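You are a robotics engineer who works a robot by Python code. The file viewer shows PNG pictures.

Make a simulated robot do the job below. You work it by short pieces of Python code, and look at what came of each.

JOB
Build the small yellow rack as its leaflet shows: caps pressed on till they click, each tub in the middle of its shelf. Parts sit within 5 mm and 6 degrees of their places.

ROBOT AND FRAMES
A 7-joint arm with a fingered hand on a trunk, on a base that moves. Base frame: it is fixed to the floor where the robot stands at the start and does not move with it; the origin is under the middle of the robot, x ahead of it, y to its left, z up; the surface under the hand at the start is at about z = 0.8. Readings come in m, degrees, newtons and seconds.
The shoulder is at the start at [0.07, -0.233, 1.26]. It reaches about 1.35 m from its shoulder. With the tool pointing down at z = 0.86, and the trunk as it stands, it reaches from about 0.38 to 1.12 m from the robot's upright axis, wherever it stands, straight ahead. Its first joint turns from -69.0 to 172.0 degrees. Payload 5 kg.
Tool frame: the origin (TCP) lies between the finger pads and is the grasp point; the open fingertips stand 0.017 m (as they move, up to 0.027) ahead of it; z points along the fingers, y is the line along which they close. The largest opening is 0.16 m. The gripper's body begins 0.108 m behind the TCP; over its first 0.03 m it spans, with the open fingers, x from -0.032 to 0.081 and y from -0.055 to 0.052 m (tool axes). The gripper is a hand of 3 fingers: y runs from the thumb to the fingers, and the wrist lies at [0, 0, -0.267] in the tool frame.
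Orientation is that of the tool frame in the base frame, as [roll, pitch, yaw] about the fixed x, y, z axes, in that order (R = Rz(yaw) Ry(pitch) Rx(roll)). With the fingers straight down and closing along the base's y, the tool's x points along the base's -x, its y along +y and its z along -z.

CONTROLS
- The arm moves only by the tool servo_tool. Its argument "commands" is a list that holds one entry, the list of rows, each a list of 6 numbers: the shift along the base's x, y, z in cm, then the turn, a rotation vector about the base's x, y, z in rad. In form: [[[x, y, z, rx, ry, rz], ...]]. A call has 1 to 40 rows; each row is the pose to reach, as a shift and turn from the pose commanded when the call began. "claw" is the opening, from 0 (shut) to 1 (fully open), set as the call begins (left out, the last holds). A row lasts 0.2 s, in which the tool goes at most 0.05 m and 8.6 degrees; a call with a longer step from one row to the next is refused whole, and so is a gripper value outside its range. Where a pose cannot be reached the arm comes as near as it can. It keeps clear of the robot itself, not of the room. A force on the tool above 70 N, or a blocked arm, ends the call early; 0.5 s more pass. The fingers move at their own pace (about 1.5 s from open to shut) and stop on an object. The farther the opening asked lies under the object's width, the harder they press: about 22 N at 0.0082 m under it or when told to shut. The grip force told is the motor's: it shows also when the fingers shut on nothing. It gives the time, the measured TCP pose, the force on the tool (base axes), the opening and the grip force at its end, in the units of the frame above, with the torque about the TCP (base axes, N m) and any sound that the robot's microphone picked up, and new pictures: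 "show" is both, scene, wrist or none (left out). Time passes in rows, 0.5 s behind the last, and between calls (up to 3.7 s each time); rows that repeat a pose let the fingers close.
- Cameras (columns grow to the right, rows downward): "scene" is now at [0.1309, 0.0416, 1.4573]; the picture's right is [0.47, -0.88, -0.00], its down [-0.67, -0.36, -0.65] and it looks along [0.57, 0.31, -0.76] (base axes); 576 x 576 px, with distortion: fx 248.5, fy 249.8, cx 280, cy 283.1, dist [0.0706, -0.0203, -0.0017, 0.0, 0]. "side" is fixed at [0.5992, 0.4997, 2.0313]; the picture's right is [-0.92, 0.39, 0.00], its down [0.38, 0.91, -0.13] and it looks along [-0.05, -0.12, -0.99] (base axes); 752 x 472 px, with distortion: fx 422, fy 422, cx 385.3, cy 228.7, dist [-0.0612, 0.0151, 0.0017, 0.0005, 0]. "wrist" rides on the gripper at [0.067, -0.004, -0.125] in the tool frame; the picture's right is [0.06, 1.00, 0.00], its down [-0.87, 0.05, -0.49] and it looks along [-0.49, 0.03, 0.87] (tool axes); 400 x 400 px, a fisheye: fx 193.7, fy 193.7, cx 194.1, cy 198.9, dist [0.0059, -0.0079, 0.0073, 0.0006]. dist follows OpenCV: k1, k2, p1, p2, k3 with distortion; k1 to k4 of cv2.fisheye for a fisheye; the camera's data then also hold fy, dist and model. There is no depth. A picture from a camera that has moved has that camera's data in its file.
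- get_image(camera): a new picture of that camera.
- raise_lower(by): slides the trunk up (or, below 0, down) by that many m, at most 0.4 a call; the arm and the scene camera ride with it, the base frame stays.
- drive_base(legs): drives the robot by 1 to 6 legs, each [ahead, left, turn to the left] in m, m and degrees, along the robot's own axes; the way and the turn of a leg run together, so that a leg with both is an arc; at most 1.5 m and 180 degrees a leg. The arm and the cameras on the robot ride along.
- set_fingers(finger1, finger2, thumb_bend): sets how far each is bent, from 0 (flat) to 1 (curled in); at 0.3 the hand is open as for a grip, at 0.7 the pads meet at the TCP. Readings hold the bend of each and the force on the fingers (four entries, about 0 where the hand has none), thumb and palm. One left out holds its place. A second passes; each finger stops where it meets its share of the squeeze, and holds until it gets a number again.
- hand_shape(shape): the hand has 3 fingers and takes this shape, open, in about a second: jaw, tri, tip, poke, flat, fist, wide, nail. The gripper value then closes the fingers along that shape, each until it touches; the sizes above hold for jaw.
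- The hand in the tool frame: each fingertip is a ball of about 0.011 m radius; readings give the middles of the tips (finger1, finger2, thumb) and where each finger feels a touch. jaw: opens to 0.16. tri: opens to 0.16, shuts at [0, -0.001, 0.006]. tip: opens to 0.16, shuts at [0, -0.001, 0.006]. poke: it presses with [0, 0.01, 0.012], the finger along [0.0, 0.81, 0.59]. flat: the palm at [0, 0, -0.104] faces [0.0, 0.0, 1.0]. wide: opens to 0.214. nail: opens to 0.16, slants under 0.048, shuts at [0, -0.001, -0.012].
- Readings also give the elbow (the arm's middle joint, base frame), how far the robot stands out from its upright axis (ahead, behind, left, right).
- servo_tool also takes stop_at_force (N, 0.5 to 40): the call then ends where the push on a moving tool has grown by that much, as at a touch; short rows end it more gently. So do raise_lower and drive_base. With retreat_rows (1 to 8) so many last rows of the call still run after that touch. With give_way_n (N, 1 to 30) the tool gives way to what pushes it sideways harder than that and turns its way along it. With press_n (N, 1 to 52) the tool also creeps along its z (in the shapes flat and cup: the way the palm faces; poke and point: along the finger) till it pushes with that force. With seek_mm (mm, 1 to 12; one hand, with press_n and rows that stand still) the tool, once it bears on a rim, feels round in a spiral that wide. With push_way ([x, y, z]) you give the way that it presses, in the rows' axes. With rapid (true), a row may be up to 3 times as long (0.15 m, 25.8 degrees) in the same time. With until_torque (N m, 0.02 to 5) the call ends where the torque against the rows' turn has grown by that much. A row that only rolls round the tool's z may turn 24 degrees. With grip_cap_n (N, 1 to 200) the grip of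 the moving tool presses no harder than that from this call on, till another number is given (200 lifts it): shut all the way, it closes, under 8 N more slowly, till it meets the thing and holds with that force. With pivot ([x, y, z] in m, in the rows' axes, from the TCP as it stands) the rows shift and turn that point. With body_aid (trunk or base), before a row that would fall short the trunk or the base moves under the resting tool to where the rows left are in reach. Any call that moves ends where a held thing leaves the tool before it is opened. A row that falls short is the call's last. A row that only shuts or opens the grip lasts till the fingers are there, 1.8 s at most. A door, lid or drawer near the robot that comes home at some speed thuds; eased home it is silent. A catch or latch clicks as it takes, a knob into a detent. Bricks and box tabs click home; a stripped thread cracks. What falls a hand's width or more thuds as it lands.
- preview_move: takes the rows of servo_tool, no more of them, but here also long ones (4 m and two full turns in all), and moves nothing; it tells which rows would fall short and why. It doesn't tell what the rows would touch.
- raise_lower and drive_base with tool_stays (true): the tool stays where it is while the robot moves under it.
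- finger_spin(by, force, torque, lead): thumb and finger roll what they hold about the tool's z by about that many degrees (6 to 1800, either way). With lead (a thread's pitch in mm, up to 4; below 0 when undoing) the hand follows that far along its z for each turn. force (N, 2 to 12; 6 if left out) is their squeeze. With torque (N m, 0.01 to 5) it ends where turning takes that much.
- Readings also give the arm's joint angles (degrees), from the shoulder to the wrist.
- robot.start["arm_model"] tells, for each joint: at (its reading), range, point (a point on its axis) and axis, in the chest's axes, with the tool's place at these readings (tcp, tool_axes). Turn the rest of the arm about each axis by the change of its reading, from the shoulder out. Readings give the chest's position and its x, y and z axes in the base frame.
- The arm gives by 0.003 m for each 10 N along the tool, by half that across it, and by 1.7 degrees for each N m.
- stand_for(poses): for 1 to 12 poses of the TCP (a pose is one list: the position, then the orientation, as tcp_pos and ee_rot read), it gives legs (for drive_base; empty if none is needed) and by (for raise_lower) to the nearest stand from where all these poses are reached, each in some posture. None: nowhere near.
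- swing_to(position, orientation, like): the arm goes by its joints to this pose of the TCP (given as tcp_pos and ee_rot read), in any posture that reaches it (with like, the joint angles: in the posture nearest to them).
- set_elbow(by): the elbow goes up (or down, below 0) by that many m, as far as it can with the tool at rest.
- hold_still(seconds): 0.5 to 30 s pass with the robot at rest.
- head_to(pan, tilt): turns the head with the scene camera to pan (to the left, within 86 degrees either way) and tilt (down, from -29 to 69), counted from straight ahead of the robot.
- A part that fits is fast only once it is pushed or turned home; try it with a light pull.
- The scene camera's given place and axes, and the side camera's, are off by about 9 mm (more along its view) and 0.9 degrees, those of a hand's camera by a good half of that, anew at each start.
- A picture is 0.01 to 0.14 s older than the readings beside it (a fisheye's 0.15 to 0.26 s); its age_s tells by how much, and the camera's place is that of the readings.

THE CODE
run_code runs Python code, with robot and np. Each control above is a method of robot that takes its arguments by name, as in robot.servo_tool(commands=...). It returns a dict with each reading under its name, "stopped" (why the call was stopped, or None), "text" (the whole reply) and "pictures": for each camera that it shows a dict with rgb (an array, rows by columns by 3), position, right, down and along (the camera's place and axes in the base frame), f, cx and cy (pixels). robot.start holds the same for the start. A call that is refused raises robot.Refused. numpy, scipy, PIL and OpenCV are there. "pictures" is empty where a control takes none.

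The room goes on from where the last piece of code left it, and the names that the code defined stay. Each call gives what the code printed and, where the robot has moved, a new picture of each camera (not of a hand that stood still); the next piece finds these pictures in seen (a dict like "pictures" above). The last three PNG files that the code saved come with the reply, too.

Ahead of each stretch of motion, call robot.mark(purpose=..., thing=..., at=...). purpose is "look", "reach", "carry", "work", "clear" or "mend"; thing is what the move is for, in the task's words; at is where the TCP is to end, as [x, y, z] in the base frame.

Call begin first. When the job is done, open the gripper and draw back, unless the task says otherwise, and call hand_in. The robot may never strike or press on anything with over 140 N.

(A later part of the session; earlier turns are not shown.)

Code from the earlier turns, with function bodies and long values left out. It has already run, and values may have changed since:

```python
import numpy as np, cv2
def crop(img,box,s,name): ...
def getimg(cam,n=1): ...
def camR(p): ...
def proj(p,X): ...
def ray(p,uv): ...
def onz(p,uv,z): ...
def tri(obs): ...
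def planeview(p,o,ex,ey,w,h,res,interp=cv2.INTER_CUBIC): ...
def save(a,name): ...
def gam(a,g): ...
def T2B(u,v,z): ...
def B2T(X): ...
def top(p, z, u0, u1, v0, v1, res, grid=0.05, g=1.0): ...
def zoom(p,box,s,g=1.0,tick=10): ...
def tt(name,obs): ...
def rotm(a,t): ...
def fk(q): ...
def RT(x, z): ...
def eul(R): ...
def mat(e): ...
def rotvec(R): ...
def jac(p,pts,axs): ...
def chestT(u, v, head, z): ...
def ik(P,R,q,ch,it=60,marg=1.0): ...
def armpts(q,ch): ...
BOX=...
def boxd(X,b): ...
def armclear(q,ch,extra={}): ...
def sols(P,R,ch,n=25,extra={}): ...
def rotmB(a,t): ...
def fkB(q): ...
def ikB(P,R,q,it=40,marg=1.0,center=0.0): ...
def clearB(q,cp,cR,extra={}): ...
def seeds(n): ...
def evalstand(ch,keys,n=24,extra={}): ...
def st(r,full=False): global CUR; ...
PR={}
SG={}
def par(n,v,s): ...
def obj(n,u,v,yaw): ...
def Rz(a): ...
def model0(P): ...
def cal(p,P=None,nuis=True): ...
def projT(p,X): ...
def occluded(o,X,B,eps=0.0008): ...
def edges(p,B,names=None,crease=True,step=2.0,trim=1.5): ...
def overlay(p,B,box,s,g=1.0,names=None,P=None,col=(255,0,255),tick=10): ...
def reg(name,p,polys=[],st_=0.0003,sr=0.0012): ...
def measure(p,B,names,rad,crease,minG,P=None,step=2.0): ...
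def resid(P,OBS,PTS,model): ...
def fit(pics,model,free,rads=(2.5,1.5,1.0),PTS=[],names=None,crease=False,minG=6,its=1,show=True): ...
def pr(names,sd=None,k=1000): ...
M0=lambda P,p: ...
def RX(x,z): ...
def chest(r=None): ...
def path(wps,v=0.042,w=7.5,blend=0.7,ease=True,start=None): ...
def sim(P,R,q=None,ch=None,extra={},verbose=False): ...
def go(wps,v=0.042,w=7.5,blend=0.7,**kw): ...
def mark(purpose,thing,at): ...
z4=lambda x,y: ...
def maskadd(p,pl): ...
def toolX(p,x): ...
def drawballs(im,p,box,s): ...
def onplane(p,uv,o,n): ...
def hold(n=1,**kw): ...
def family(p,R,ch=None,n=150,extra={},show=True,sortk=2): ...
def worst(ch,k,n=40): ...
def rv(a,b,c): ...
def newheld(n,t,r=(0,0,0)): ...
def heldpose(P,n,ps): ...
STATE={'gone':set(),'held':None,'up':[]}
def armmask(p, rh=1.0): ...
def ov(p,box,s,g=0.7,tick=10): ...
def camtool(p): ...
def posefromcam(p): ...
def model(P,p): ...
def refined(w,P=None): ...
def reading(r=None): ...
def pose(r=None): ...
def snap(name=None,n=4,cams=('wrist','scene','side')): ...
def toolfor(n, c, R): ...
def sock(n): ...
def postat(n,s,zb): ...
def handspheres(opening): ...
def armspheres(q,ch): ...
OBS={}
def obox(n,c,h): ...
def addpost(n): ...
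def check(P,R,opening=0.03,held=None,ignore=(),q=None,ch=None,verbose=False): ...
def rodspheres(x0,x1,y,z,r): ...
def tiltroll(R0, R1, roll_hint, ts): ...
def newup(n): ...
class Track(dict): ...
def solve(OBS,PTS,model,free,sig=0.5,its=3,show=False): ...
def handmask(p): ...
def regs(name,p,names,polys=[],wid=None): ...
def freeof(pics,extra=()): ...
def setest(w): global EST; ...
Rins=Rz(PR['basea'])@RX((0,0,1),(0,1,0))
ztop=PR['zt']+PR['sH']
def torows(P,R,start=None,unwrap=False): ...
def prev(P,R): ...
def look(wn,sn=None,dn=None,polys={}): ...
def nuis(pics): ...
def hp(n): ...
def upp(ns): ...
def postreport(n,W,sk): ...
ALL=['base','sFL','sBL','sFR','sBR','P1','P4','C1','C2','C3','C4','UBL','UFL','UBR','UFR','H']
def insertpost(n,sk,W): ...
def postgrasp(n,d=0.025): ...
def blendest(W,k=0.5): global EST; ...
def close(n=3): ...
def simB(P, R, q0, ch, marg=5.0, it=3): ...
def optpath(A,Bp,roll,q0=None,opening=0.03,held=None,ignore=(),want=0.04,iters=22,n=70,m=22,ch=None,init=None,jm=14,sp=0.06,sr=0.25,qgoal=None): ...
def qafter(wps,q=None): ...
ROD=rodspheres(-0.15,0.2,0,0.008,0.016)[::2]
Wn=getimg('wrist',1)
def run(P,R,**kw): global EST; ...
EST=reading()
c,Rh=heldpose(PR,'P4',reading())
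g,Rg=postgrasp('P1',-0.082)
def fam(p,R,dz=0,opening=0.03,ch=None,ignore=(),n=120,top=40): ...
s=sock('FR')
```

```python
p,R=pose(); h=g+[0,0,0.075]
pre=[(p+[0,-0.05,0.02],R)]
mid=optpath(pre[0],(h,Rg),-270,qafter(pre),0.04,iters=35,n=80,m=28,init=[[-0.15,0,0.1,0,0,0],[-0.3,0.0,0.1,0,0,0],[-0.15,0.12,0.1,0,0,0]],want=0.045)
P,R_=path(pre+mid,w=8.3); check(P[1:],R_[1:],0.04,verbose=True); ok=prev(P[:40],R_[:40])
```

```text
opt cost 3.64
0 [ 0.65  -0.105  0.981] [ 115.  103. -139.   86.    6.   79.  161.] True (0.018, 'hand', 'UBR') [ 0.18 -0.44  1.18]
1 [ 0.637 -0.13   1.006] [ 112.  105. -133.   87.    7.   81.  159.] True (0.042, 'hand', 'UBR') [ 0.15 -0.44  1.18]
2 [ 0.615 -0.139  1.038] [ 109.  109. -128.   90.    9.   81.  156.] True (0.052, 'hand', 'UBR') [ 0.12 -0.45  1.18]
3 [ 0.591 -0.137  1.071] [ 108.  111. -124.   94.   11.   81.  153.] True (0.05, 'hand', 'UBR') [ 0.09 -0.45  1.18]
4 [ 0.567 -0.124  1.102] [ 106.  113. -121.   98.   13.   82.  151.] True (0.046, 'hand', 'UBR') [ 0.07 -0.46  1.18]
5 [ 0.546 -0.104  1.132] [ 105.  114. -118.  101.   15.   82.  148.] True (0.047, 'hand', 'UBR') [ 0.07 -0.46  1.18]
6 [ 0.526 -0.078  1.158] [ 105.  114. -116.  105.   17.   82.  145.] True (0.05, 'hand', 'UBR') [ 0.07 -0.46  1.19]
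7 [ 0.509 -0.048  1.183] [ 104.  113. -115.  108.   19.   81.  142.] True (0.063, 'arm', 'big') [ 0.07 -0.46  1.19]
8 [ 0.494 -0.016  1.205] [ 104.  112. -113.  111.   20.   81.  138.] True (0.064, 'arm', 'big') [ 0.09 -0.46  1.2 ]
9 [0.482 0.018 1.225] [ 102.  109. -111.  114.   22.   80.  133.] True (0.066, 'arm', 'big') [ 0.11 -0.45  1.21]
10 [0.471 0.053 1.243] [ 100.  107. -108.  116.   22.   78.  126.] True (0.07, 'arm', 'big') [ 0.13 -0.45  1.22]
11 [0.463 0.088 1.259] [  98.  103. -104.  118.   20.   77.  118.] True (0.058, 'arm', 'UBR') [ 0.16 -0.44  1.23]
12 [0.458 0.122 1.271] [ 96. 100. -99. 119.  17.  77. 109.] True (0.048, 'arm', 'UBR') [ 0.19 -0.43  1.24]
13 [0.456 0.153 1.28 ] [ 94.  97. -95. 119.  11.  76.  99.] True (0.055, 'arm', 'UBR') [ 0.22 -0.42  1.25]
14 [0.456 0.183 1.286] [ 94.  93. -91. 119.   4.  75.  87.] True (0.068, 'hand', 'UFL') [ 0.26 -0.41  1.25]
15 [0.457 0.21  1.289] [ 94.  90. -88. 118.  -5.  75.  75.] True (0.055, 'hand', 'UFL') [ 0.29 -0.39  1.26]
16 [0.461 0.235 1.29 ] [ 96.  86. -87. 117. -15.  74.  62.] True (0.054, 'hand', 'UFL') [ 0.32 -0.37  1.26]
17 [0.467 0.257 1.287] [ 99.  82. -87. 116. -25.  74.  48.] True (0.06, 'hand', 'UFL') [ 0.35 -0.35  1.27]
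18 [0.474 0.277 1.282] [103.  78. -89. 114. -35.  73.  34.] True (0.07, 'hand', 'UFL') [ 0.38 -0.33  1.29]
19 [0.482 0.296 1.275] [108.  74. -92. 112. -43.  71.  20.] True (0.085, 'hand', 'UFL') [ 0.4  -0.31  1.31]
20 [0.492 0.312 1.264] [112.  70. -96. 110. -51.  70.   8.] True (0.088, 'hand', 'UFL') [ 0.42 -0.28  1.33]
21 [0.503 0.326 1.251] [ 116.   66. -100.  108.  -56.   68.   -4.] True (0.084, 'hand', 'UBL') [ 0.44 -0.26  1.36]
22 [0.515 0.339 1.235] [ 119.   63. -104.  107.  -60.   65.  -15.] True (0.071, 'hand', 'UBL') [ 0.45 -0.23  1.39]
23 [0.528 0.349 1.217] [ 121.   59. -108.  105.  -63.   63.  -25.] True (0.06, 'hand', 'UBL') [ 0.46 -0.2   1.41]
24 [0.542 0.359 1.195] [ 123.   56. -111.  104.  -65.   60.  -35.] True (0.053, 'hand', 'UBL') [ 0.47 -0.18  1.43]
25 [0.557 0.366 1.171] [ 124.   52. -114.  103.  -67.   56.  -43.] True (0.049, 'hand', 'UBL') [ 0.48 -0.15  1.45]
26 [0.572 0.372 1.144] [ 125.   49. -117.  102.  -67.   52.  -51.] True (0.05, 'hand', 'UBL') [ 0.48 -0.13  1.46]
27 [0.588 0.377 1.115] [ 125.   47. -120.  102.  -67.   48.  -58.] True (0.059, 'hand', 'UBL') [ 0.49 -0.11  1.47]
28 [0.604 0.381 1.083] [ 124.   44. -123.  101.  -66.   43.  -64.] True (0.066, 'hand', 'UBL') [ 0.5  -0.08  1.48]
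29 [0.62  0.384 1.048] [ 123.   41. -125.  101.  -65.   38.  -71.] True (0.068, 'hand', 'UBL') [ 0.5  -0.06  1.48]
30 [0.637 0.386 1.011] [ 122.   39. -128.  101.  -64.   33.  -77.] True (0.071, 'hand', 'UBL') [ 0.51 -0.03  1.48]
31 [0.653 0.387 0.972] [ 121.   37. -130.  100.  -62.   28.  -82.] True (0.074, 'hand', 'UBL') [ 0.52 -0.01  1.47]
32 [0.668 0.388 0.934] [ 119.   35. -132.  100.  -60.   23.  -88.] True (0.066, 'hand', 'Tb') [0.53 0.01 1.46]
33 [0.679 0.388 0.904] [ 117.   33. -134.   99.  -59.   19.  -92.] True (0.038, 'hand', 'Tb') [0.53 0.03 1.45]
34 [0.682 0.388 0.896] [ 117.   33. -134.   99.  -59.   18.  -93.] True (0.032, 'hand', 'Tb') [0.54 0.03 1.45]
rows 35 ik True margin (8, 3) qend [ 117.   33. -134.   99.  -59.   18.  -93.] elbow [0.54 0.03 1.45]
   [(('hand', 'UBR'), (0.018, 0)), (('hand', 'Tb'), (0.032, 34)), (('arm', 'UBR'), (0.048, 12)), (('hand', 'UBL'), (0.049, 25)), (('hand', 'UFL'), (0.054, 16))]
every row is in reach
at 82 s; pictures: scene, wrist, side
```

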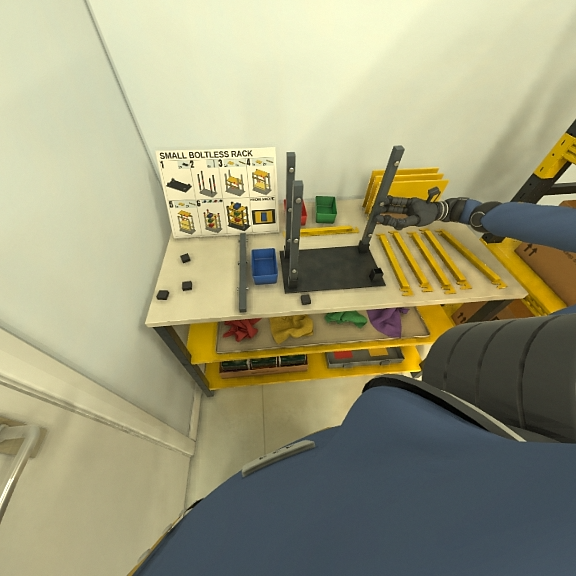

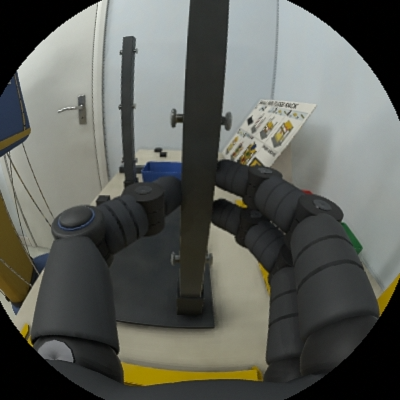

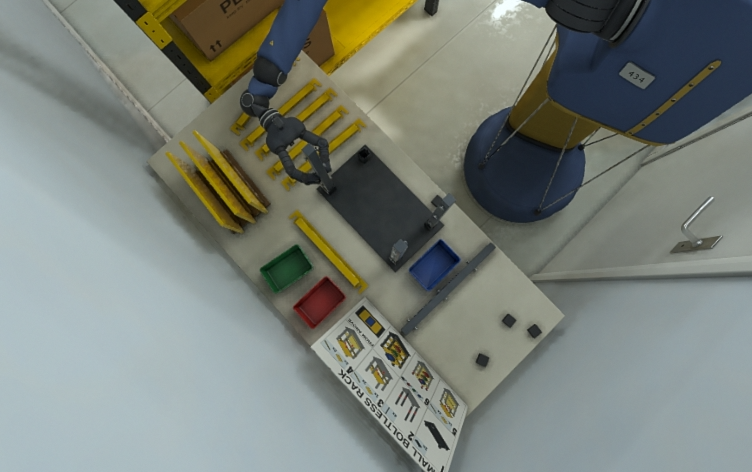

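```python
mark('clear','post',pre[0][0]); r=hold(1,claw=0.26)
mark('reach','post',h); r=run(P,R_)
STATE['held']=None; STATE['up'].append('BR'); newup('BR')
W,S,D=look(['P1','C1','C2','C3','UBL'],ALL+['tab'],ALL+['tab']); W24,S24,D24=W,S,D
sd=fit([W,S,D],model,nuis([W,S])+upp(['BL','FL','BR']),(3,2,1.0,1.0),show=False); pr(nuis([W,S])+upp(['BL','FL','BR']),sd)
print(refined(W)[0],reading()[0],EST[0]); save(ov(W,(0,0,400,400),3),'a.png')
```

```text
t 82.8 tcpT [ 0.6516 -0.0701  0.9653] rot [-31.4, -89.3, -37.9] F [ 0.3 -0.3  0.9] M [0.02 0.02 0.  ] w 0.0412 g 0.1 q [118.5, 101.6, -143.9, 88.5, 7.7, 75.8, 161.2] chz 1.258 stopped None
   mean force [0.01, 0.11, -0.11]
t 91.1 tcpT [0.6806 0.3888 0.8969] rot [-179.7, 0.0, 21.5] F [0.8 0.4 0.1] M [-0.01  0.03 -0.02] w 0.0418 g 0.2 q [113.0, 36.6, -126.4, 99.8, -65.0, 14.1, -95.3] chz 1.2602 stopped None
W24_0=0.5±0.4  W24_1=0.2±0.4  W24_2=-1.0±0.4  W24_3=0.0±1.4  W24_4=0.2±1.3  W24_5=-1.2±1.1  S24_0=0.0±0.4  S24_1=0.0±0.4  S24_2=0.2±0.4  S24_3=-0.1±0.5  S24_4=-0.3±0.5  S24_5=0.0±0.7  BLtu=-1.7±2.5  BLtv=-4.0±6.2  BLdu=-0.2±0.7  BLdv=-0.7±0.6  BLdz=0.2±0.9  FLtu=1.4±2.5  FLtv=10.2±7.1  FLdu=0.1±0.7  FLdv=0.6±0.5  FLdz=0.3±1.0  BRtu=2.2±3.0  BRtv=-1.3±2.5  BRdu=-0.2±0.6  BRdv=-0.2±0.6  BRdz=-0.1±1.0
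[0.682  0.3883 0.8973] [0.6806 0.3888 0.8969] [0.6819 0.3881 0.8959]
at 91 s; pictures: scene, wrist, side, a.png
```

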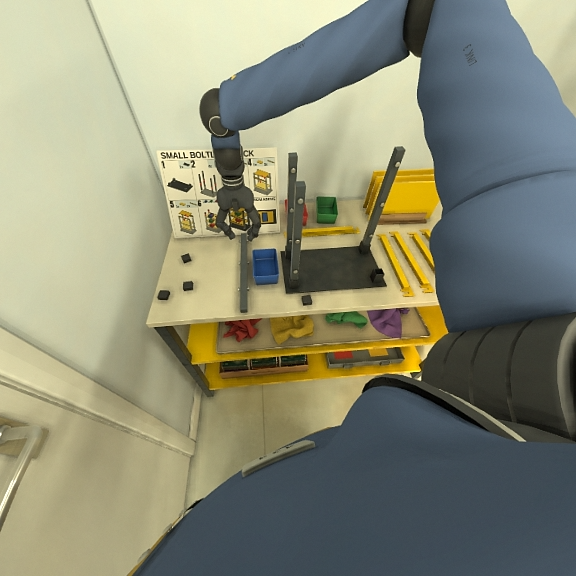

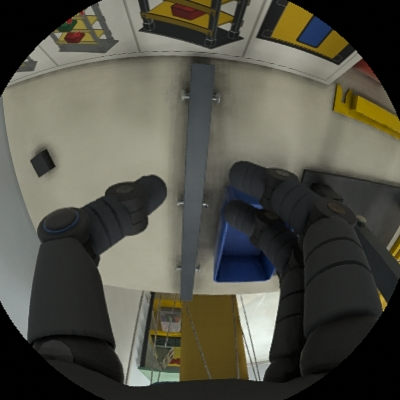

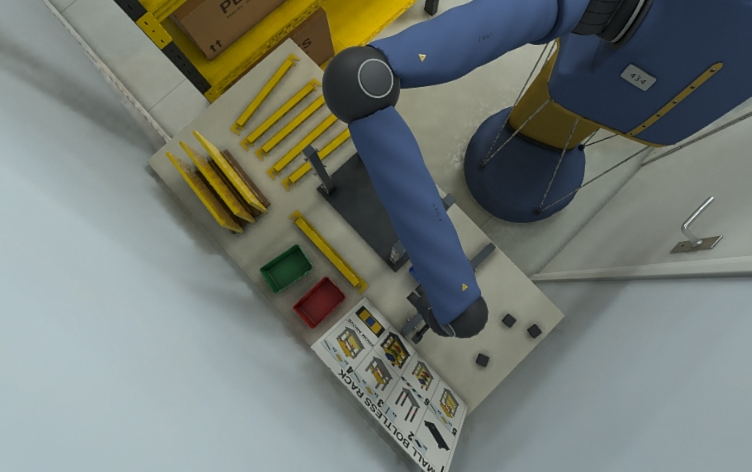

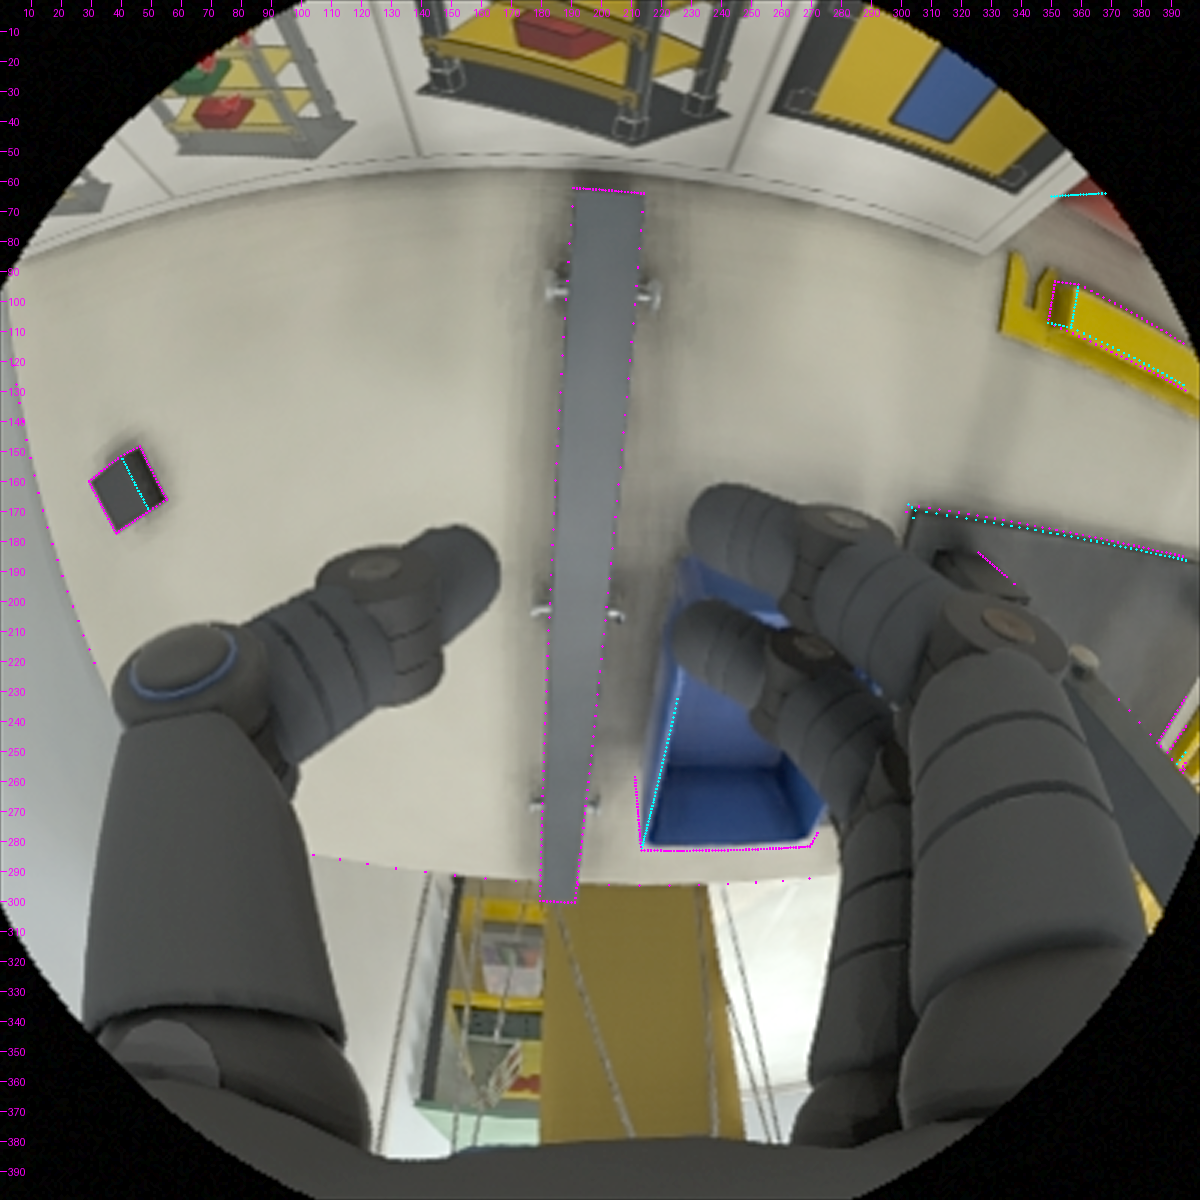

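```python
blendest(W); g,Rg=postgrasp('P1',-0.083)
P,R_=path([(g+[0,0,0.012],Rg,0.025),(g,Rg,0.008)]); check(P,R_,0.036)
mark('reach','post',g); r=run(P,R_,claw=0.21); r=close(1)
STATE['gone'].add('P1'); STATE['held']='P1'; newheld('P1',(-0.083,0.0,0.011),(0,0.04,0))
mark('carry','post',(sock('FR')[0],sock('FR')[1]-0.01,1.07))
r=go([(g+[0,0,0.02],Rg,0.01),(g+[-0.005,0.005,0.07],Rg,0.02)]); print(r['touch'])
W,S,D=look(['H','C1','C2','C3','UBL','base'],ALL+['tab'],ALL+['tab'])
sd=fit([W,S,D],model,nuis([W,S])+hp('P1'),(5,3,2,1.0,1.0),show=False); pr(nuis([W,S])+hp('P1'),sd); save(ov(W,(0,0,400,400),3),'a.png')
```

```text
rows 7 ik True margin (19, 3) qend [ 107.   35. -128.   97.  -61.   10.  -96.] elbow [0.56 0.03 1.38]
   [(('hand', 'table'), (0.004, 6)), (('hand', 'Tb'), (0.005, 5)), (('arm', 'UBL'), (0.033, 6)), (('hand', 'leaf2'), (0.052, 6))]
t 92.8 tcpT [0.6826 0.388  0.8195] rot [-179.7, 0.0, 21.5] F [-0.7  0.3  0.2] M [-0.01 -0.01  0.02] w 0.0332 g 0.0 q [105.1, 37.0, -124.1, 97.6, -63.7, 8.5, -96.8] chz 1.2628 stopped None
t 94.8 tcpT [0.6827 0.3866 0.8194] rot [-179.7, 0.0, 21.5] F [-0.2 -0.5 -0.6] M [-0.01 -0.03  0.  ] w 0.0199 g 22.0 q [105.2, 37.1, -124.1, 97.8, -63.8, 8.4, -96.7] chz 1.2629 stopped None
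   mean force [0.0, -0.03, 0.17]
  touch [[0.0159, 0.0106, 0.0058], [-0.015, 0.0105, 0.0058], [0.0006, -0.0112, 0.0041]] [10.0, 9.2, 0.1, 0.0, 19.2, 0.1]
t 96.4 tcpT [0.6802 0.3896 0.8652] rot [-179.6, 0.0, 21.5] F [ 0.4 -0.6  0.1] M [0.01 0.02 0.  ] w 0.0 g 4.0 q [108.0, 37.7, -122.3, 99.1, -66.8, 10.3, -96.2] chz 1.2612 stopped stopped in row 6: the held thing left the tool; the commanded pose is now the measured one
Traceback (most recent call last):
  File "code49", line 7, in <module>
    r=go([(g+[0,0,0.02],Rg,0.01),(g+[-0.005,0.005,0.07],Rg,0.02)]); print(r['touch'])
                                                                          ~^^^^^^^^^
KeyError: 'touch'
at 96 s; pictures: scene, wrist, side
```

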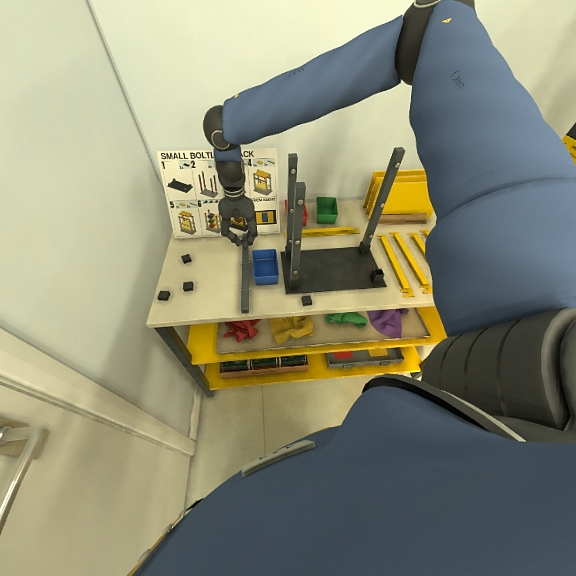

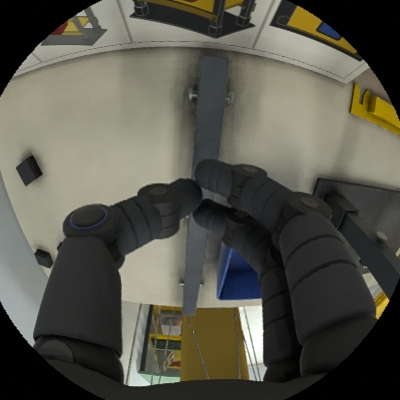

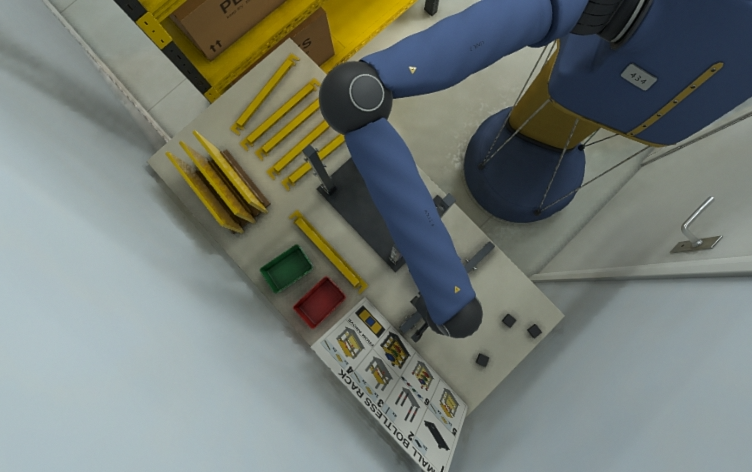

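```python
print(CUR['text'][-400:])
STATE['gone'].discard('P1'); STATE['held']=None
OLD={k:PR[k] for k in('P1u','P1v','P1a')}
W,S,D=look(['P1','C1','C2','C3','UBL','base'],ALL+['tab'],ALL+['tab'])
PR['P1v']-=0.005; PR['P1a']-=0.02
for k in OLD: SG[k]=(PR[k],0.02 if k!='P1a' else 0.1)
sd=fit([W,S,D],model,nuis([W,S])+list(OLD),(6,5,3,2,1.0,1.0),show=False); pr(nuis([W,S])+list(OLD),sd); save(ov(W,(0,0,400,400),3),'a.png')
```

```text
s z of: [270.0, -80.0]
trunk travel left (down, up): [-0.652, 0.288]
robot x, y, heading: [-0.2451, 0.22, 45.7]
stands out: [0.884, 0.28, 0.28, 0.657]
chest position: [-0.2351, 0.219, 1.2612]
chest axes: [[0.698, 0.7161, -0.0054], [-0.7161, 0.698, 0.0043], [0.0069, 0.0008, 1.0]]
head pan, tilt: [-30.0, 50.0]
stopped in row 6: the held thing left the tool; the commanded pose is now the measured one
W25_0=-0.2±0.5  W25_1=1.0±0.3  W25_2=-0.0±0.4  W25_3=-0.4±1.4  W25_4=-0.1±1.3  W25_5=-1.1±0.7  S25_0=-0.0±0.4  S25_1=0.0±0.4  S25_2=0.1±0.4  S25_3=-0.2±0.5  S25_4=-0.3±0.5  S25_5=0.1±0.6  P1u=599.1±0.6  P1v=382.7±0.3  P1a=0.3±1.6
at 96 s; pictures: a.png
```

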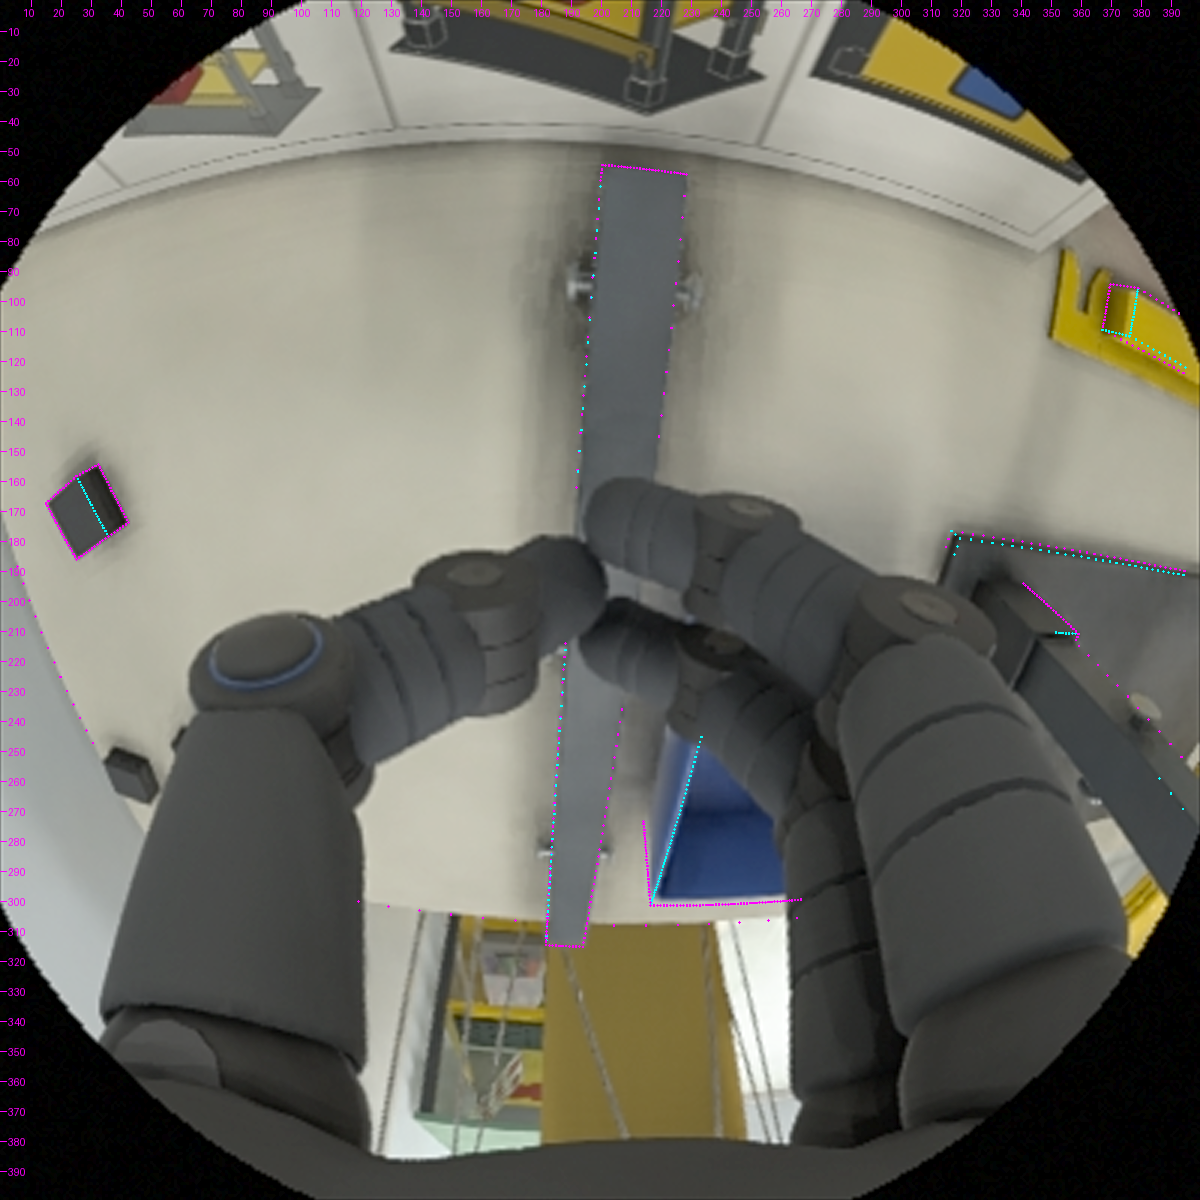

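```python
setest(W); g,Rg=postgrasp('P1',-0.084)
mark('mend','post',g+[0,0.05,0])
p,R=pose()
P,R_=path([(g+[0,0,0.028],Rg,0.008),(g+[0,0,0.01],Rg,0.012),(g,Rg,0.008)]); check(P,R_,0.036)
r=run(P,R_,claw=0.22); r=close(1)
r=go([(g+[0,0.05,0.001],Rg,0.014)]); print(r.get('touch'))
PR['P1v']+=0.05
r=hold(1,claw=0.26)
g2,_=postgrasp('P1',0.025)
r=go([(g+[0,0.05,0.024],Rg,0.02),(g2+[0,0,0.028],Rg,0.035)])
W,S,D=look(['P1','C1','C2','C3','UBL','base'],ALL+['tab'],ALL+['tab'])
for k in OLD: SG[k]=(PR[k],0.02 if k!='P1a' else 0.1)
sd=fit([W,S,D],model,nuis([W,S])+list(OLD),(6,5,3,2,1.0,1.0),show=False); pr(nuis([W,S])+list(OLD),sd); save(ov(W,(0,0,400,400),3),'a.png')
```

```text
rows 8 ik True margin (17, 5) qend [ 105.   37. -123.   97.  -65.    8.  -97.] elbow [0.56 0.01 1.36]
   [(('hand', 'table'), (0.004, 7)), (('hand', 'Tb'), (0.005, 2)), (('arm', 'UBL'), (0.023, 7)), (('hand', 'leaf2'), (0.052, 7))]
t 98.4 tcpT [0.6841 0.3825 0.823 ] rot [179.8, 0.0, 20.9] F [-0.4  0.1 -0.3] M [ 0.    0.   -0.02] w 0.0346 g 0.1 q [104.7, 37.5, -123.0, 97.5, -65.1, 8.2, -96.8] chz 1.2607 stopped None
t 99.7 tcpT [0.6841 0.3827 0.8225] rot [179.8, 0.0, 20.9] F [ 0.7  0.1 -0.3] M [ 0.03 -0.01 -0.01] w 0.0184 g 21.4 q [104.7, 37.5, -123.0, 97.5, -65.1, 8.2, -96.8] chz 1.2606 stopped None
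   mean force [-0.11, -0.14, 0.19]
  touch [[0.0148, 0.0124, 0.0057], [-0.0145, 0.0113, 0.0061], [0.0005, -0.0105, 0.0045]] [9.5, 9.1, 0.0, 0.1, 18.5, 0.1]
t 101.2 tcpT [0.6834 0.4311 0.8219] rot [179.8, 0.0, 21.0] F [0.4 0.4 0. ] M [-0.01 -0.01  0.06] w 0.0188 g 22.1 q [103.7, 32.9, -122.0, 94.4, -65.0, 9.3, -94.9] chz 1.2622 stopped None
[[0.0145, 0.0111, 0.0062], [-0.0155, 0.0117, 0.0058], [0.0002, -0.0095, 0.004]]
t 102.4 tcpT [0.683  0.431  0.8225] rot [179.8, 0.0, 20.9] F [-0.3 -0.5 -0.4] M [0.02 0.   0.  ] w 0.0417 g 0.0 q [103.7, 32.9, -122.0, 94.5, -65.0, 9.3, -94.9] chz 1.2622 stopped None
   mean force [0.22, -0.06, -0.77]
t 104.1 tcpT [0.5745 0.4338 0.8487] rot [-180.0, -0.3, 20.9] F [0.4 0.7 0.3] M [-0.02 -0.02 -0.02] w 0.0419 g 0.0 q [105.9, 34.8, -119.2, 109.8, -67.0, 5.0, -82.4] chz 1.2626 stopped None
W26_0=-0.6±0.3  W26_1=-4.1±0.3  W26_2=-1.6±0.2  W26_3=2.8±1.2  W26_4=-0.4±1.0  W26_5=-0.6±0.7  S26_0=-0.1±0.4  S26_1=0.1±0.4  S26_2=0.1±0.4  S26_3=-0.1±0.5  S26_4=-0.2±0.5  S26_5=0.1±0.6  P1u=598.3±1.4  P1v=431.2±0.3  P1a=12.1±1.4
at 104 s; pictures: scene, wrist, side, a.png
```

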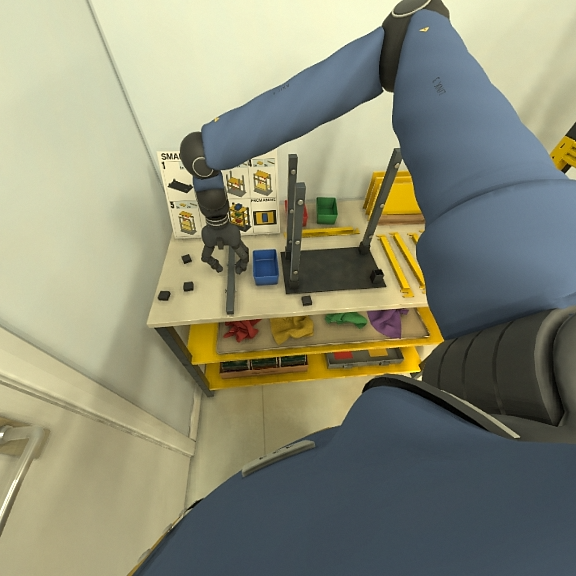

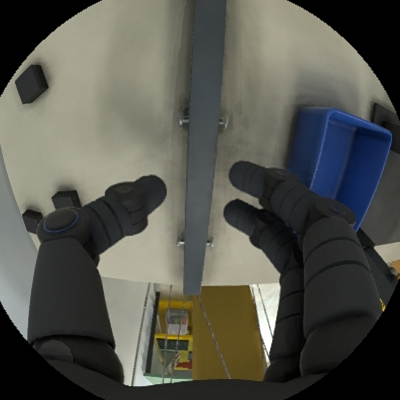

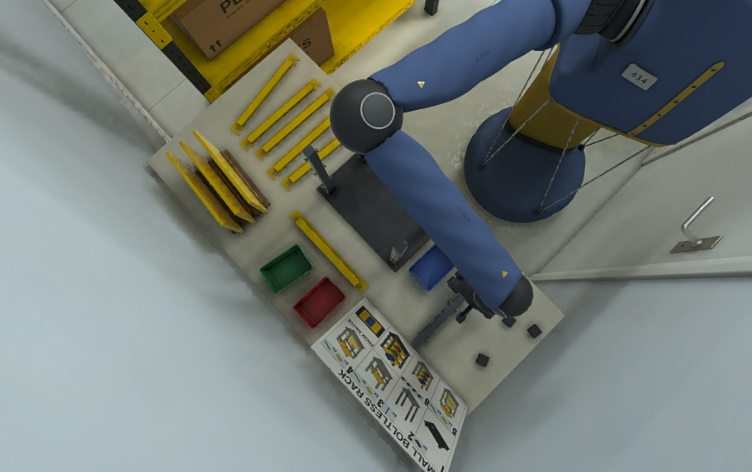

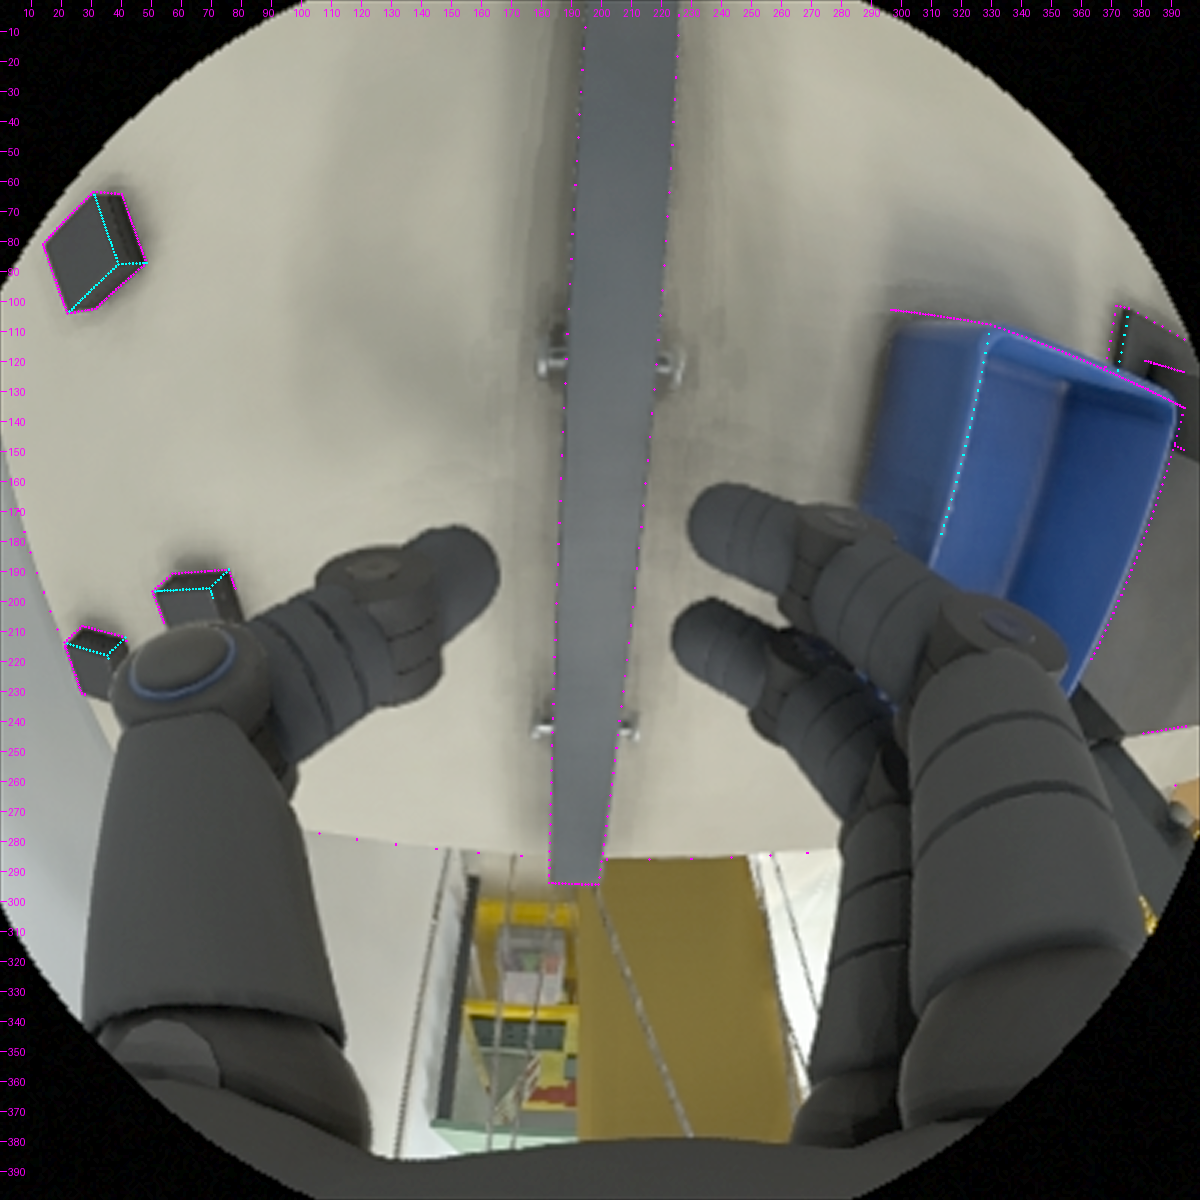

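```python
blendest(W,0.3); g,Rg=postgrasp('P1',0.023)
mark('mend','post',g); r=go([(g+[0,0,0.01],Rg,0.02),(g,Rg,0.008)],claw=0.22); r=close(1)
STATE['gone'].add('P1'); STATE['held']='P1'; newheld('P1',(0.023,0.0,0.0095),(0,-0.015,0)); SG['P1h3']=(0.01,0.015)
s=sock('FR'); tg=postat('P1',s,ztop+0.016)
pre=[(g+[-0.003,0,0.04],Rg,0.025)]
mid=optpath(pre[0][:2],(tg[0]+[0,0,0.025],tg[1]),270,qafter(pre),0.02,ROD,iters=40,n=80,m=28,init=[[-0.15,0.12,0.2,0,0,0],[-0.2,0.0,0.25,0,0,0],[-0.1,-0.05,0.15,0,0,0]],want=0.045)
P,R_=path(pre+mid+[(*tg,0.02)],w=8.4); q=check(P[1:],R_[1:],0.02,ROD,verbose=True); ok=prev(P[:40],R_[:40])
P2,R2=path([(tg[0]-[0,0,0.06],tg[1])],v=0.01,start=tg); check(P2,R2,0.02,q=q)
```

```text
t 105.5 tcpT [0.5733 0.4302 0.8224] rot [-180.0, 0.0, 21.4] F [-0.5  0.1 -0.7] M [-0.02 -0.    0.03] w 0.0335 g 0.1 q [104.5, 34.4, -120.8, 109.3, -65.2, 3.8, -83.2] chz 1.2604 stopped None
t 106.9 tcpT [0.5734 0.4302 0.8219] rot [-180.0, 0.0, 21.5] F [ 0.4 -0.4 -0.2] M [-0.04  0.01 -0.01] w 0.0163 g 21.4 q [104.5, 34.4, -120.8, 109.3, -65.2, 3.8, -83.2] chz 1.2604 stopped None
   mean force [0.19, 0.05, 0.23]
  touch [[0.0148, 0.0117, 0.0062], [-0.0153, 0.0119, 0.006], [-0.0003, -0.0102, 0.0043]] [9.7, 10.5, 0.0, 0.1, 20.4, 0.0]
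opt cost 3.20
0 [0.573 0.431 0.845] [ 106.   34. -120.  109.  -66.    6.  -83.] True (0.001, 'held', 'leaf1') [0.56 0.04 1.37]
1 [0.562 0.435 0.872] [ 107.   36. -118.  111.  -67.    8.  -80.] True (0.012, 'held', 'leaf1') [0.56 0.03 1.38]
2 [0.54  0.443 0.903] [ 108.   38. -116.  113.  -66.   12.  -74.] True (0.04, 'held', 'leaf1') [0.55 0.   1.39]
3 [0.516 0.45  0.936] [ 109.   40. -112.  115.  -65.   16.  -67.] True (0.069, 'held', 'Tb') [ 0.55 -0.02  1.39]
4 [0.493 0.454 0.97 ] [ 110.   43. -109.  117.  -64.   20.  -59.] True (0.061, 'held', 'Tb') [ 0.54 -0.04  1.39]
5 [0.474 0.455 1.002] [ 110.   45. -107.  119.  -63.   23.  -51.] True (0.063, 'held', 'Tb') [ 0.53 -0.07  1.39]
6 [0.457 0.454 1.033] [ 110.   48. -104.  121.  -62.   27.  -43.] True (0.073, 'held', 'Tb') [ 0.53 -0.09  1.39]
7 [0.442 0.45  1.063] [ 110.   51. -101.  122.  -60.   30.  -34.] True (0.088, 'held', 'Tb') [ 0.52 -0.12  1.38]
8 [0.43  0.443 1.091] [110.  54. -99. 123. -59.  33. -25.] True (0.076, 'held', 'UFL') [ 0.51 -0.14  1.38]
9 [0.421 0.433 1.117] [110.  57. -97. 124. -57.  36. -17.] True (0.056, 'held', 'UFL') [ 0.49 -0.17  1.37]
10 [0.413 0.42  1.141] [110.  60. -95. 125. -56.  39.  -8.] True (0.04, 'held', 'UFL') [ 0.48 -0.19  1.37]
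11 [0.408 0.405 1.164] [110.  63. -93. 126. -55.  42.   1.] True (0.045, 'hand', 'UFL') [ 0.47 -0.22  1.36]
12 [0.406 0.388 1.184] [110.  66. -91. 127. -53.  44.   9.] True (0.046, 'hand', 'UFL') [ 0.45 -0.24  1.35]
13 [0.405 0.368 1.202] [110.  69. -90. 127. -52.  47.  17.] True (0.058, 'hand', 'UFL') [ 0.43 -0.27  1.34]
14 [0.406 0.346 1.217] [111.  73. -89. 128. -51.  49.  25.] True (0.074, 'hand', 'UFL') [ 0.41 -0.29  1.33]
15 [0.408 0.322 1.229] [111.  76. -88. 128. -51.  52.  32.] True (0.065, 'hand', 'UFL') [ 0.38 -0.32  1.32]
16 [0.412 0.297 1.239] [111.  80. -87. 128. -51.  54.  39.] True (0.048, 'hand', 'UFL') [ 0.36 -0.34  1.31]
17 [0.418 0.27  1.245] [110.  84. -87. 127. -50.  56.  46.] True (0.044, 'hand', 'UFL') [ 0.33 -0.36  1.29]
18 [0.424 0.241 1.248] [110.  87. -87. 127. -51.  58.  52.] True (0.047, 'hand', 'UFL') [ 0.31 -0.38  1.28]
19 [0.432 0.212 1.248] [110.  91. -87. 126. -51.  60.  57.] True (0.058, 'hand', 'UFL') [ 0.28 -0.39  1.27]
20 [0.44  0.182 1.244] [110.  94. -87. 125. -52.  62.  62.] True (0.061, 'held', 'UFL') [ 0.25 -0.41  1.26]
21 [0.448 0.152 1.237] [109.  97. -88. 123. -52.  63.  66.] True (0.047, 'held', 'UFL') [ 0.22 -0.42  1.25]
22 [0.456 0.123 1.227] [108. 100. -89. 122. -52.  65.  71.] True (0.043, 'held', 'UBL') [ 0.19 -0.43  1.24]
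23 [0.464 0.094 1.214] [107. 103. -91. 120. -52.  67.  75.] True (0.06, 'held', 'UBL') [ 0.17 -0.44  1.23]
24 [0.472 0.068 1.198] [107. 105. -93. 118. -52.  68.  79.] True (0.079, 'arm', 'big') [ 0.15 -0.44  1.22]
25 [0.479 0.043 1.18 ] [106. 108. -95. 116. -51.  70.  84.] True (0.075, 'arm', 'big') [ 0.13 -0.45  1.22]
26 [0.485 0.02  1.162] [106. 109. -99. 114. -50.  71.  89.] True (0.072, 'arm', 'big') [ 0.11 -0.45  1.21]
27 [0.491 0.    1.142] [ 107.  111. -102.  112.  -48.   72.   94.] True (0.063, 'held', 'UBR') [ 0.1  -0.45  1.2 ]
28 [ 0.496 -0.017  1.122] [ 108.  112. -106.  110.  -47.   73.  100.] True (0.053, 'held', 'UBR') [ 0.09 -0.45  1.19]
29 [ 0.5   -0.032  1.103] [ 110.  113. -110.  109.  -46.   73.  106.] True (0.054, 'hand', 'UBR') [ 0.08 -0.45  1.18]
30 [ 0.504 -0.045  1.085] [ 113.  115. -113.  107.  -46.   73.  113.] True (0.052, 'hand', 'UBR') [ 0.07 -0.45  1.16]
31 [ 0.508 -0.056  1.068] [ 116.  117. -117.  106.  -46.   73.  120.] True (0.056, 'hand', 'UBR') [ 0.06 -0.45  1.15]
32 [ 0.511 -0.065  1.053] [ 119.  119. -119.  106.  -46.   71.  127.] True (0.04, 'held', 'sFR') [ 0.05 -0.44  1.13]
33 [ 0.513 -0.07   1.037] [ 120.  120. -121.  105.  -46.   70.  131.] True (0.023, 'held', 'sFR') [ 0.04 -0.44  1.11]
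34 [ 0.513 -0.07   1.022] [ 120.  120. -123.  104.  -45.   70.  130.] True (0.008, 'held', 'sFR') [ 0.04 -0.44  1.11]
35 [ 0.513 -0.07   1.018] [ 120.  120. -124.  104.  -45.   70.  130.] True (0.005, 'held', 'sFR') [ 0.04 -0.44  1.11]
rows 36 ik True margin (16, 4) qend [ 120.  120. -124.  104.  -45.   70.  130.] elbow [ 0.04 -0.44  1.11]
   [(('held', 'leaf1'), (0.001, 0)), (('held', 'sFR'), (0.005, 35)), (('held', 'table'), (0.02, 0)), (('hand', 'Tb'), (0.025, 0)), (('hand', 'table'), (0.027, 0)), (('held', 'leaf2'), (0.031, 0)), (('held', 'UFL'), (0.04, 10))]
every row is in reach
rows 9 ik True margin (16, 3) qend [ 120.  118. -131.  101.  -42.   71.  125.] elbow [ 0.05 -0.44  1.12]
   []
at 107 s; pictures: scene, wrist, side
```

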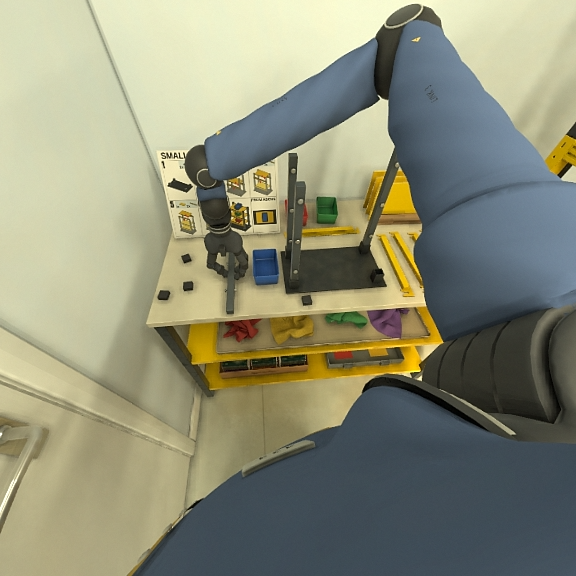

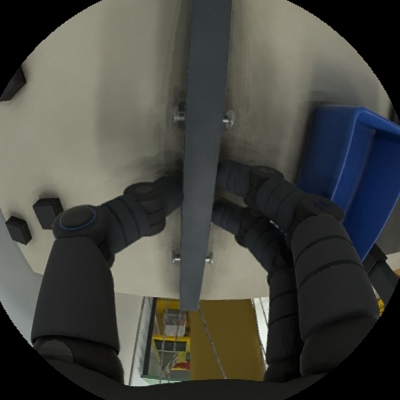

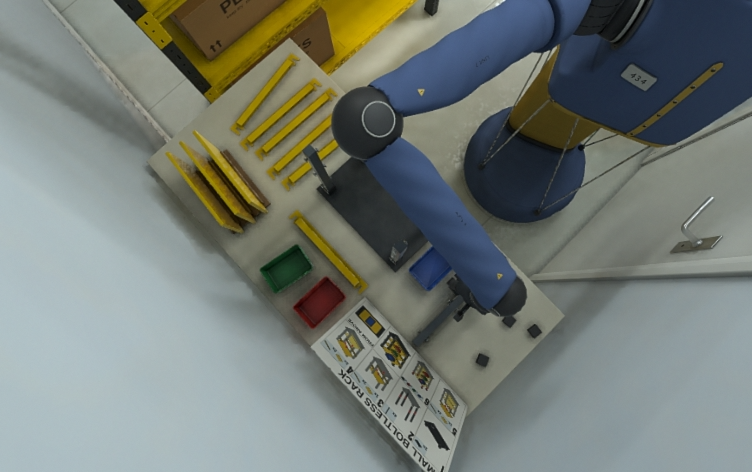

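```python
mark('carry','post',tg[0]-[0,0,0.055]); r=run(P,R_); print(r.get('touch'))
```

```text
t 115.2 tcpT [ 0.5131 -0.0701  1.0182] rot [12.0, -88.9, -80.6] F [ 0.  -0.4 -2.4] M [-0.01  0.01  0.02] w 0.0161 g 22.2 q [121.9, 119.8, -123.8, 104.1, -47.7, 70.0, 128.5] chz 1.2602 stopped None
[[0.0153, 0.0116, 0.0057], [-0.0151, 0.0121, 0.0057], [0.0006, -0.0094, 0.0054]]
at 115 s; pictures: scene, wrist, side
```

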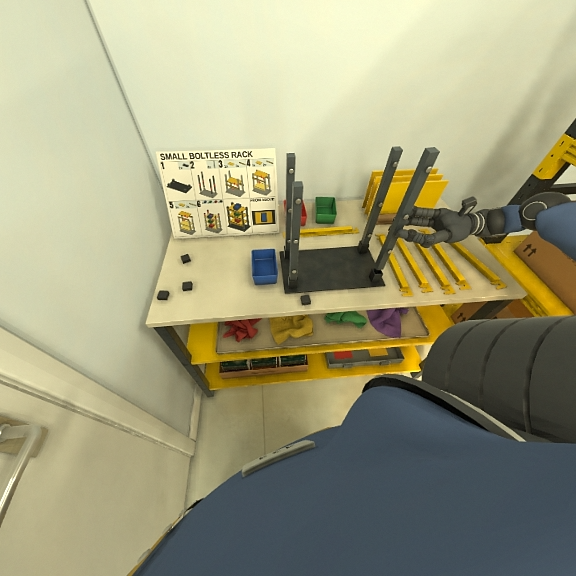

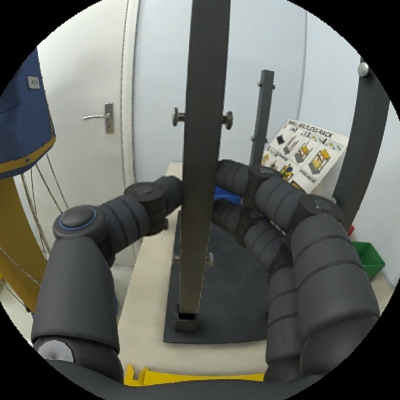

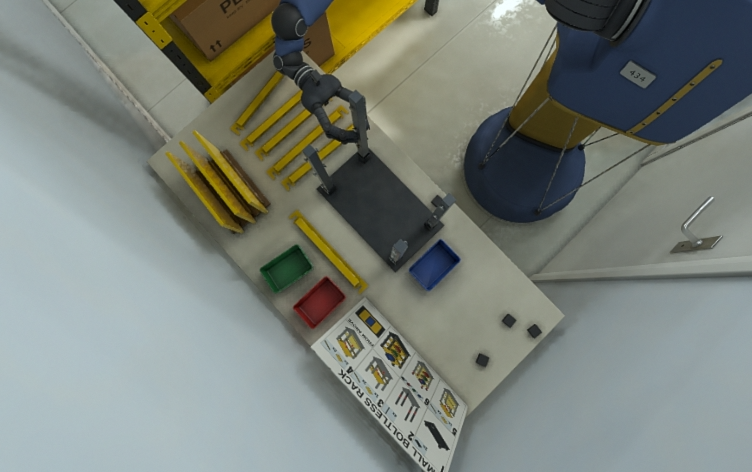

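```python
ALL=['base','sFL','sBL','sFR','sBR','C1','C2','C3','C4','UBL','UFL','UBR','UFR','H']
W,S,D=look(ALL,ALL+['tab'],ALL+['tab']); W27,S27,D27=W,S,D
fr=nuis([W,S])+hp('P1')+upp(['BL','FL','BR'])
sd=fit([W,S,D],model,fr,(4,3,2,1.0,1.0),show=False); pr(fr,sd); postreport('P1',W,'FR')
save(np.hstack([ov(W,(130,250,250,360),8,0.6),ov(S,(360,240,400,295),16)]),'a.png'); save(ov(W,(0,0,400,400),3),'b.png')
```

```text
W27_0=0.1±0.3  W27_1=-0.7±0.6  W27_2=-0.6±0.5  W27_3=1.3±1.2  W27_4=0.3±0.9  W27_5=0.5±1.0  S27_0=-0.0±0.4  S27_1=0.0±0.4  S27_2=0.1±0.4  S27_3=-0.2±0.5  S27_4=-0.0±0.5  S27_5=-0.0±0.6  P1h0=22.8±0.8  P1h1=0.9±0.2  P1h2=10.1±0.3  P1h3=5.7±13.8  P1h4=-15.7±2.2  P1h5=-1.2±1.2  BLtu=-1.1±2.3  BLtv=-2.4±2.4  BLdu=-0.4±0.6  BLdv=-0.6±0.6  BLdz=0.3±0.7  FLtu=0.5±2.1  FLtv=13.5±6.1  FLdu=0.2±0.7  FLdv=0.4±0.5  FLdz=0.1±0.9  BRtu=0.5±1.8  BRtv=-1.7±2.1  BRdu=-0.1±0.5  BRdv=-0.1±0.4  BRdz=0.6±0.7
tool [ 0.5143 -0.0705  1.0187] rd [ 0.5131 -0.0701  1.0182] est [ 0.5134 -0.0703  1.0184]
foot-socket [2.307  0.8081] above 16.21087707580652 axis [-0.0034 -0.0022  1.    ] yaw 0.015622356815576437
at 115 s; pictures: a.png, b.png
```

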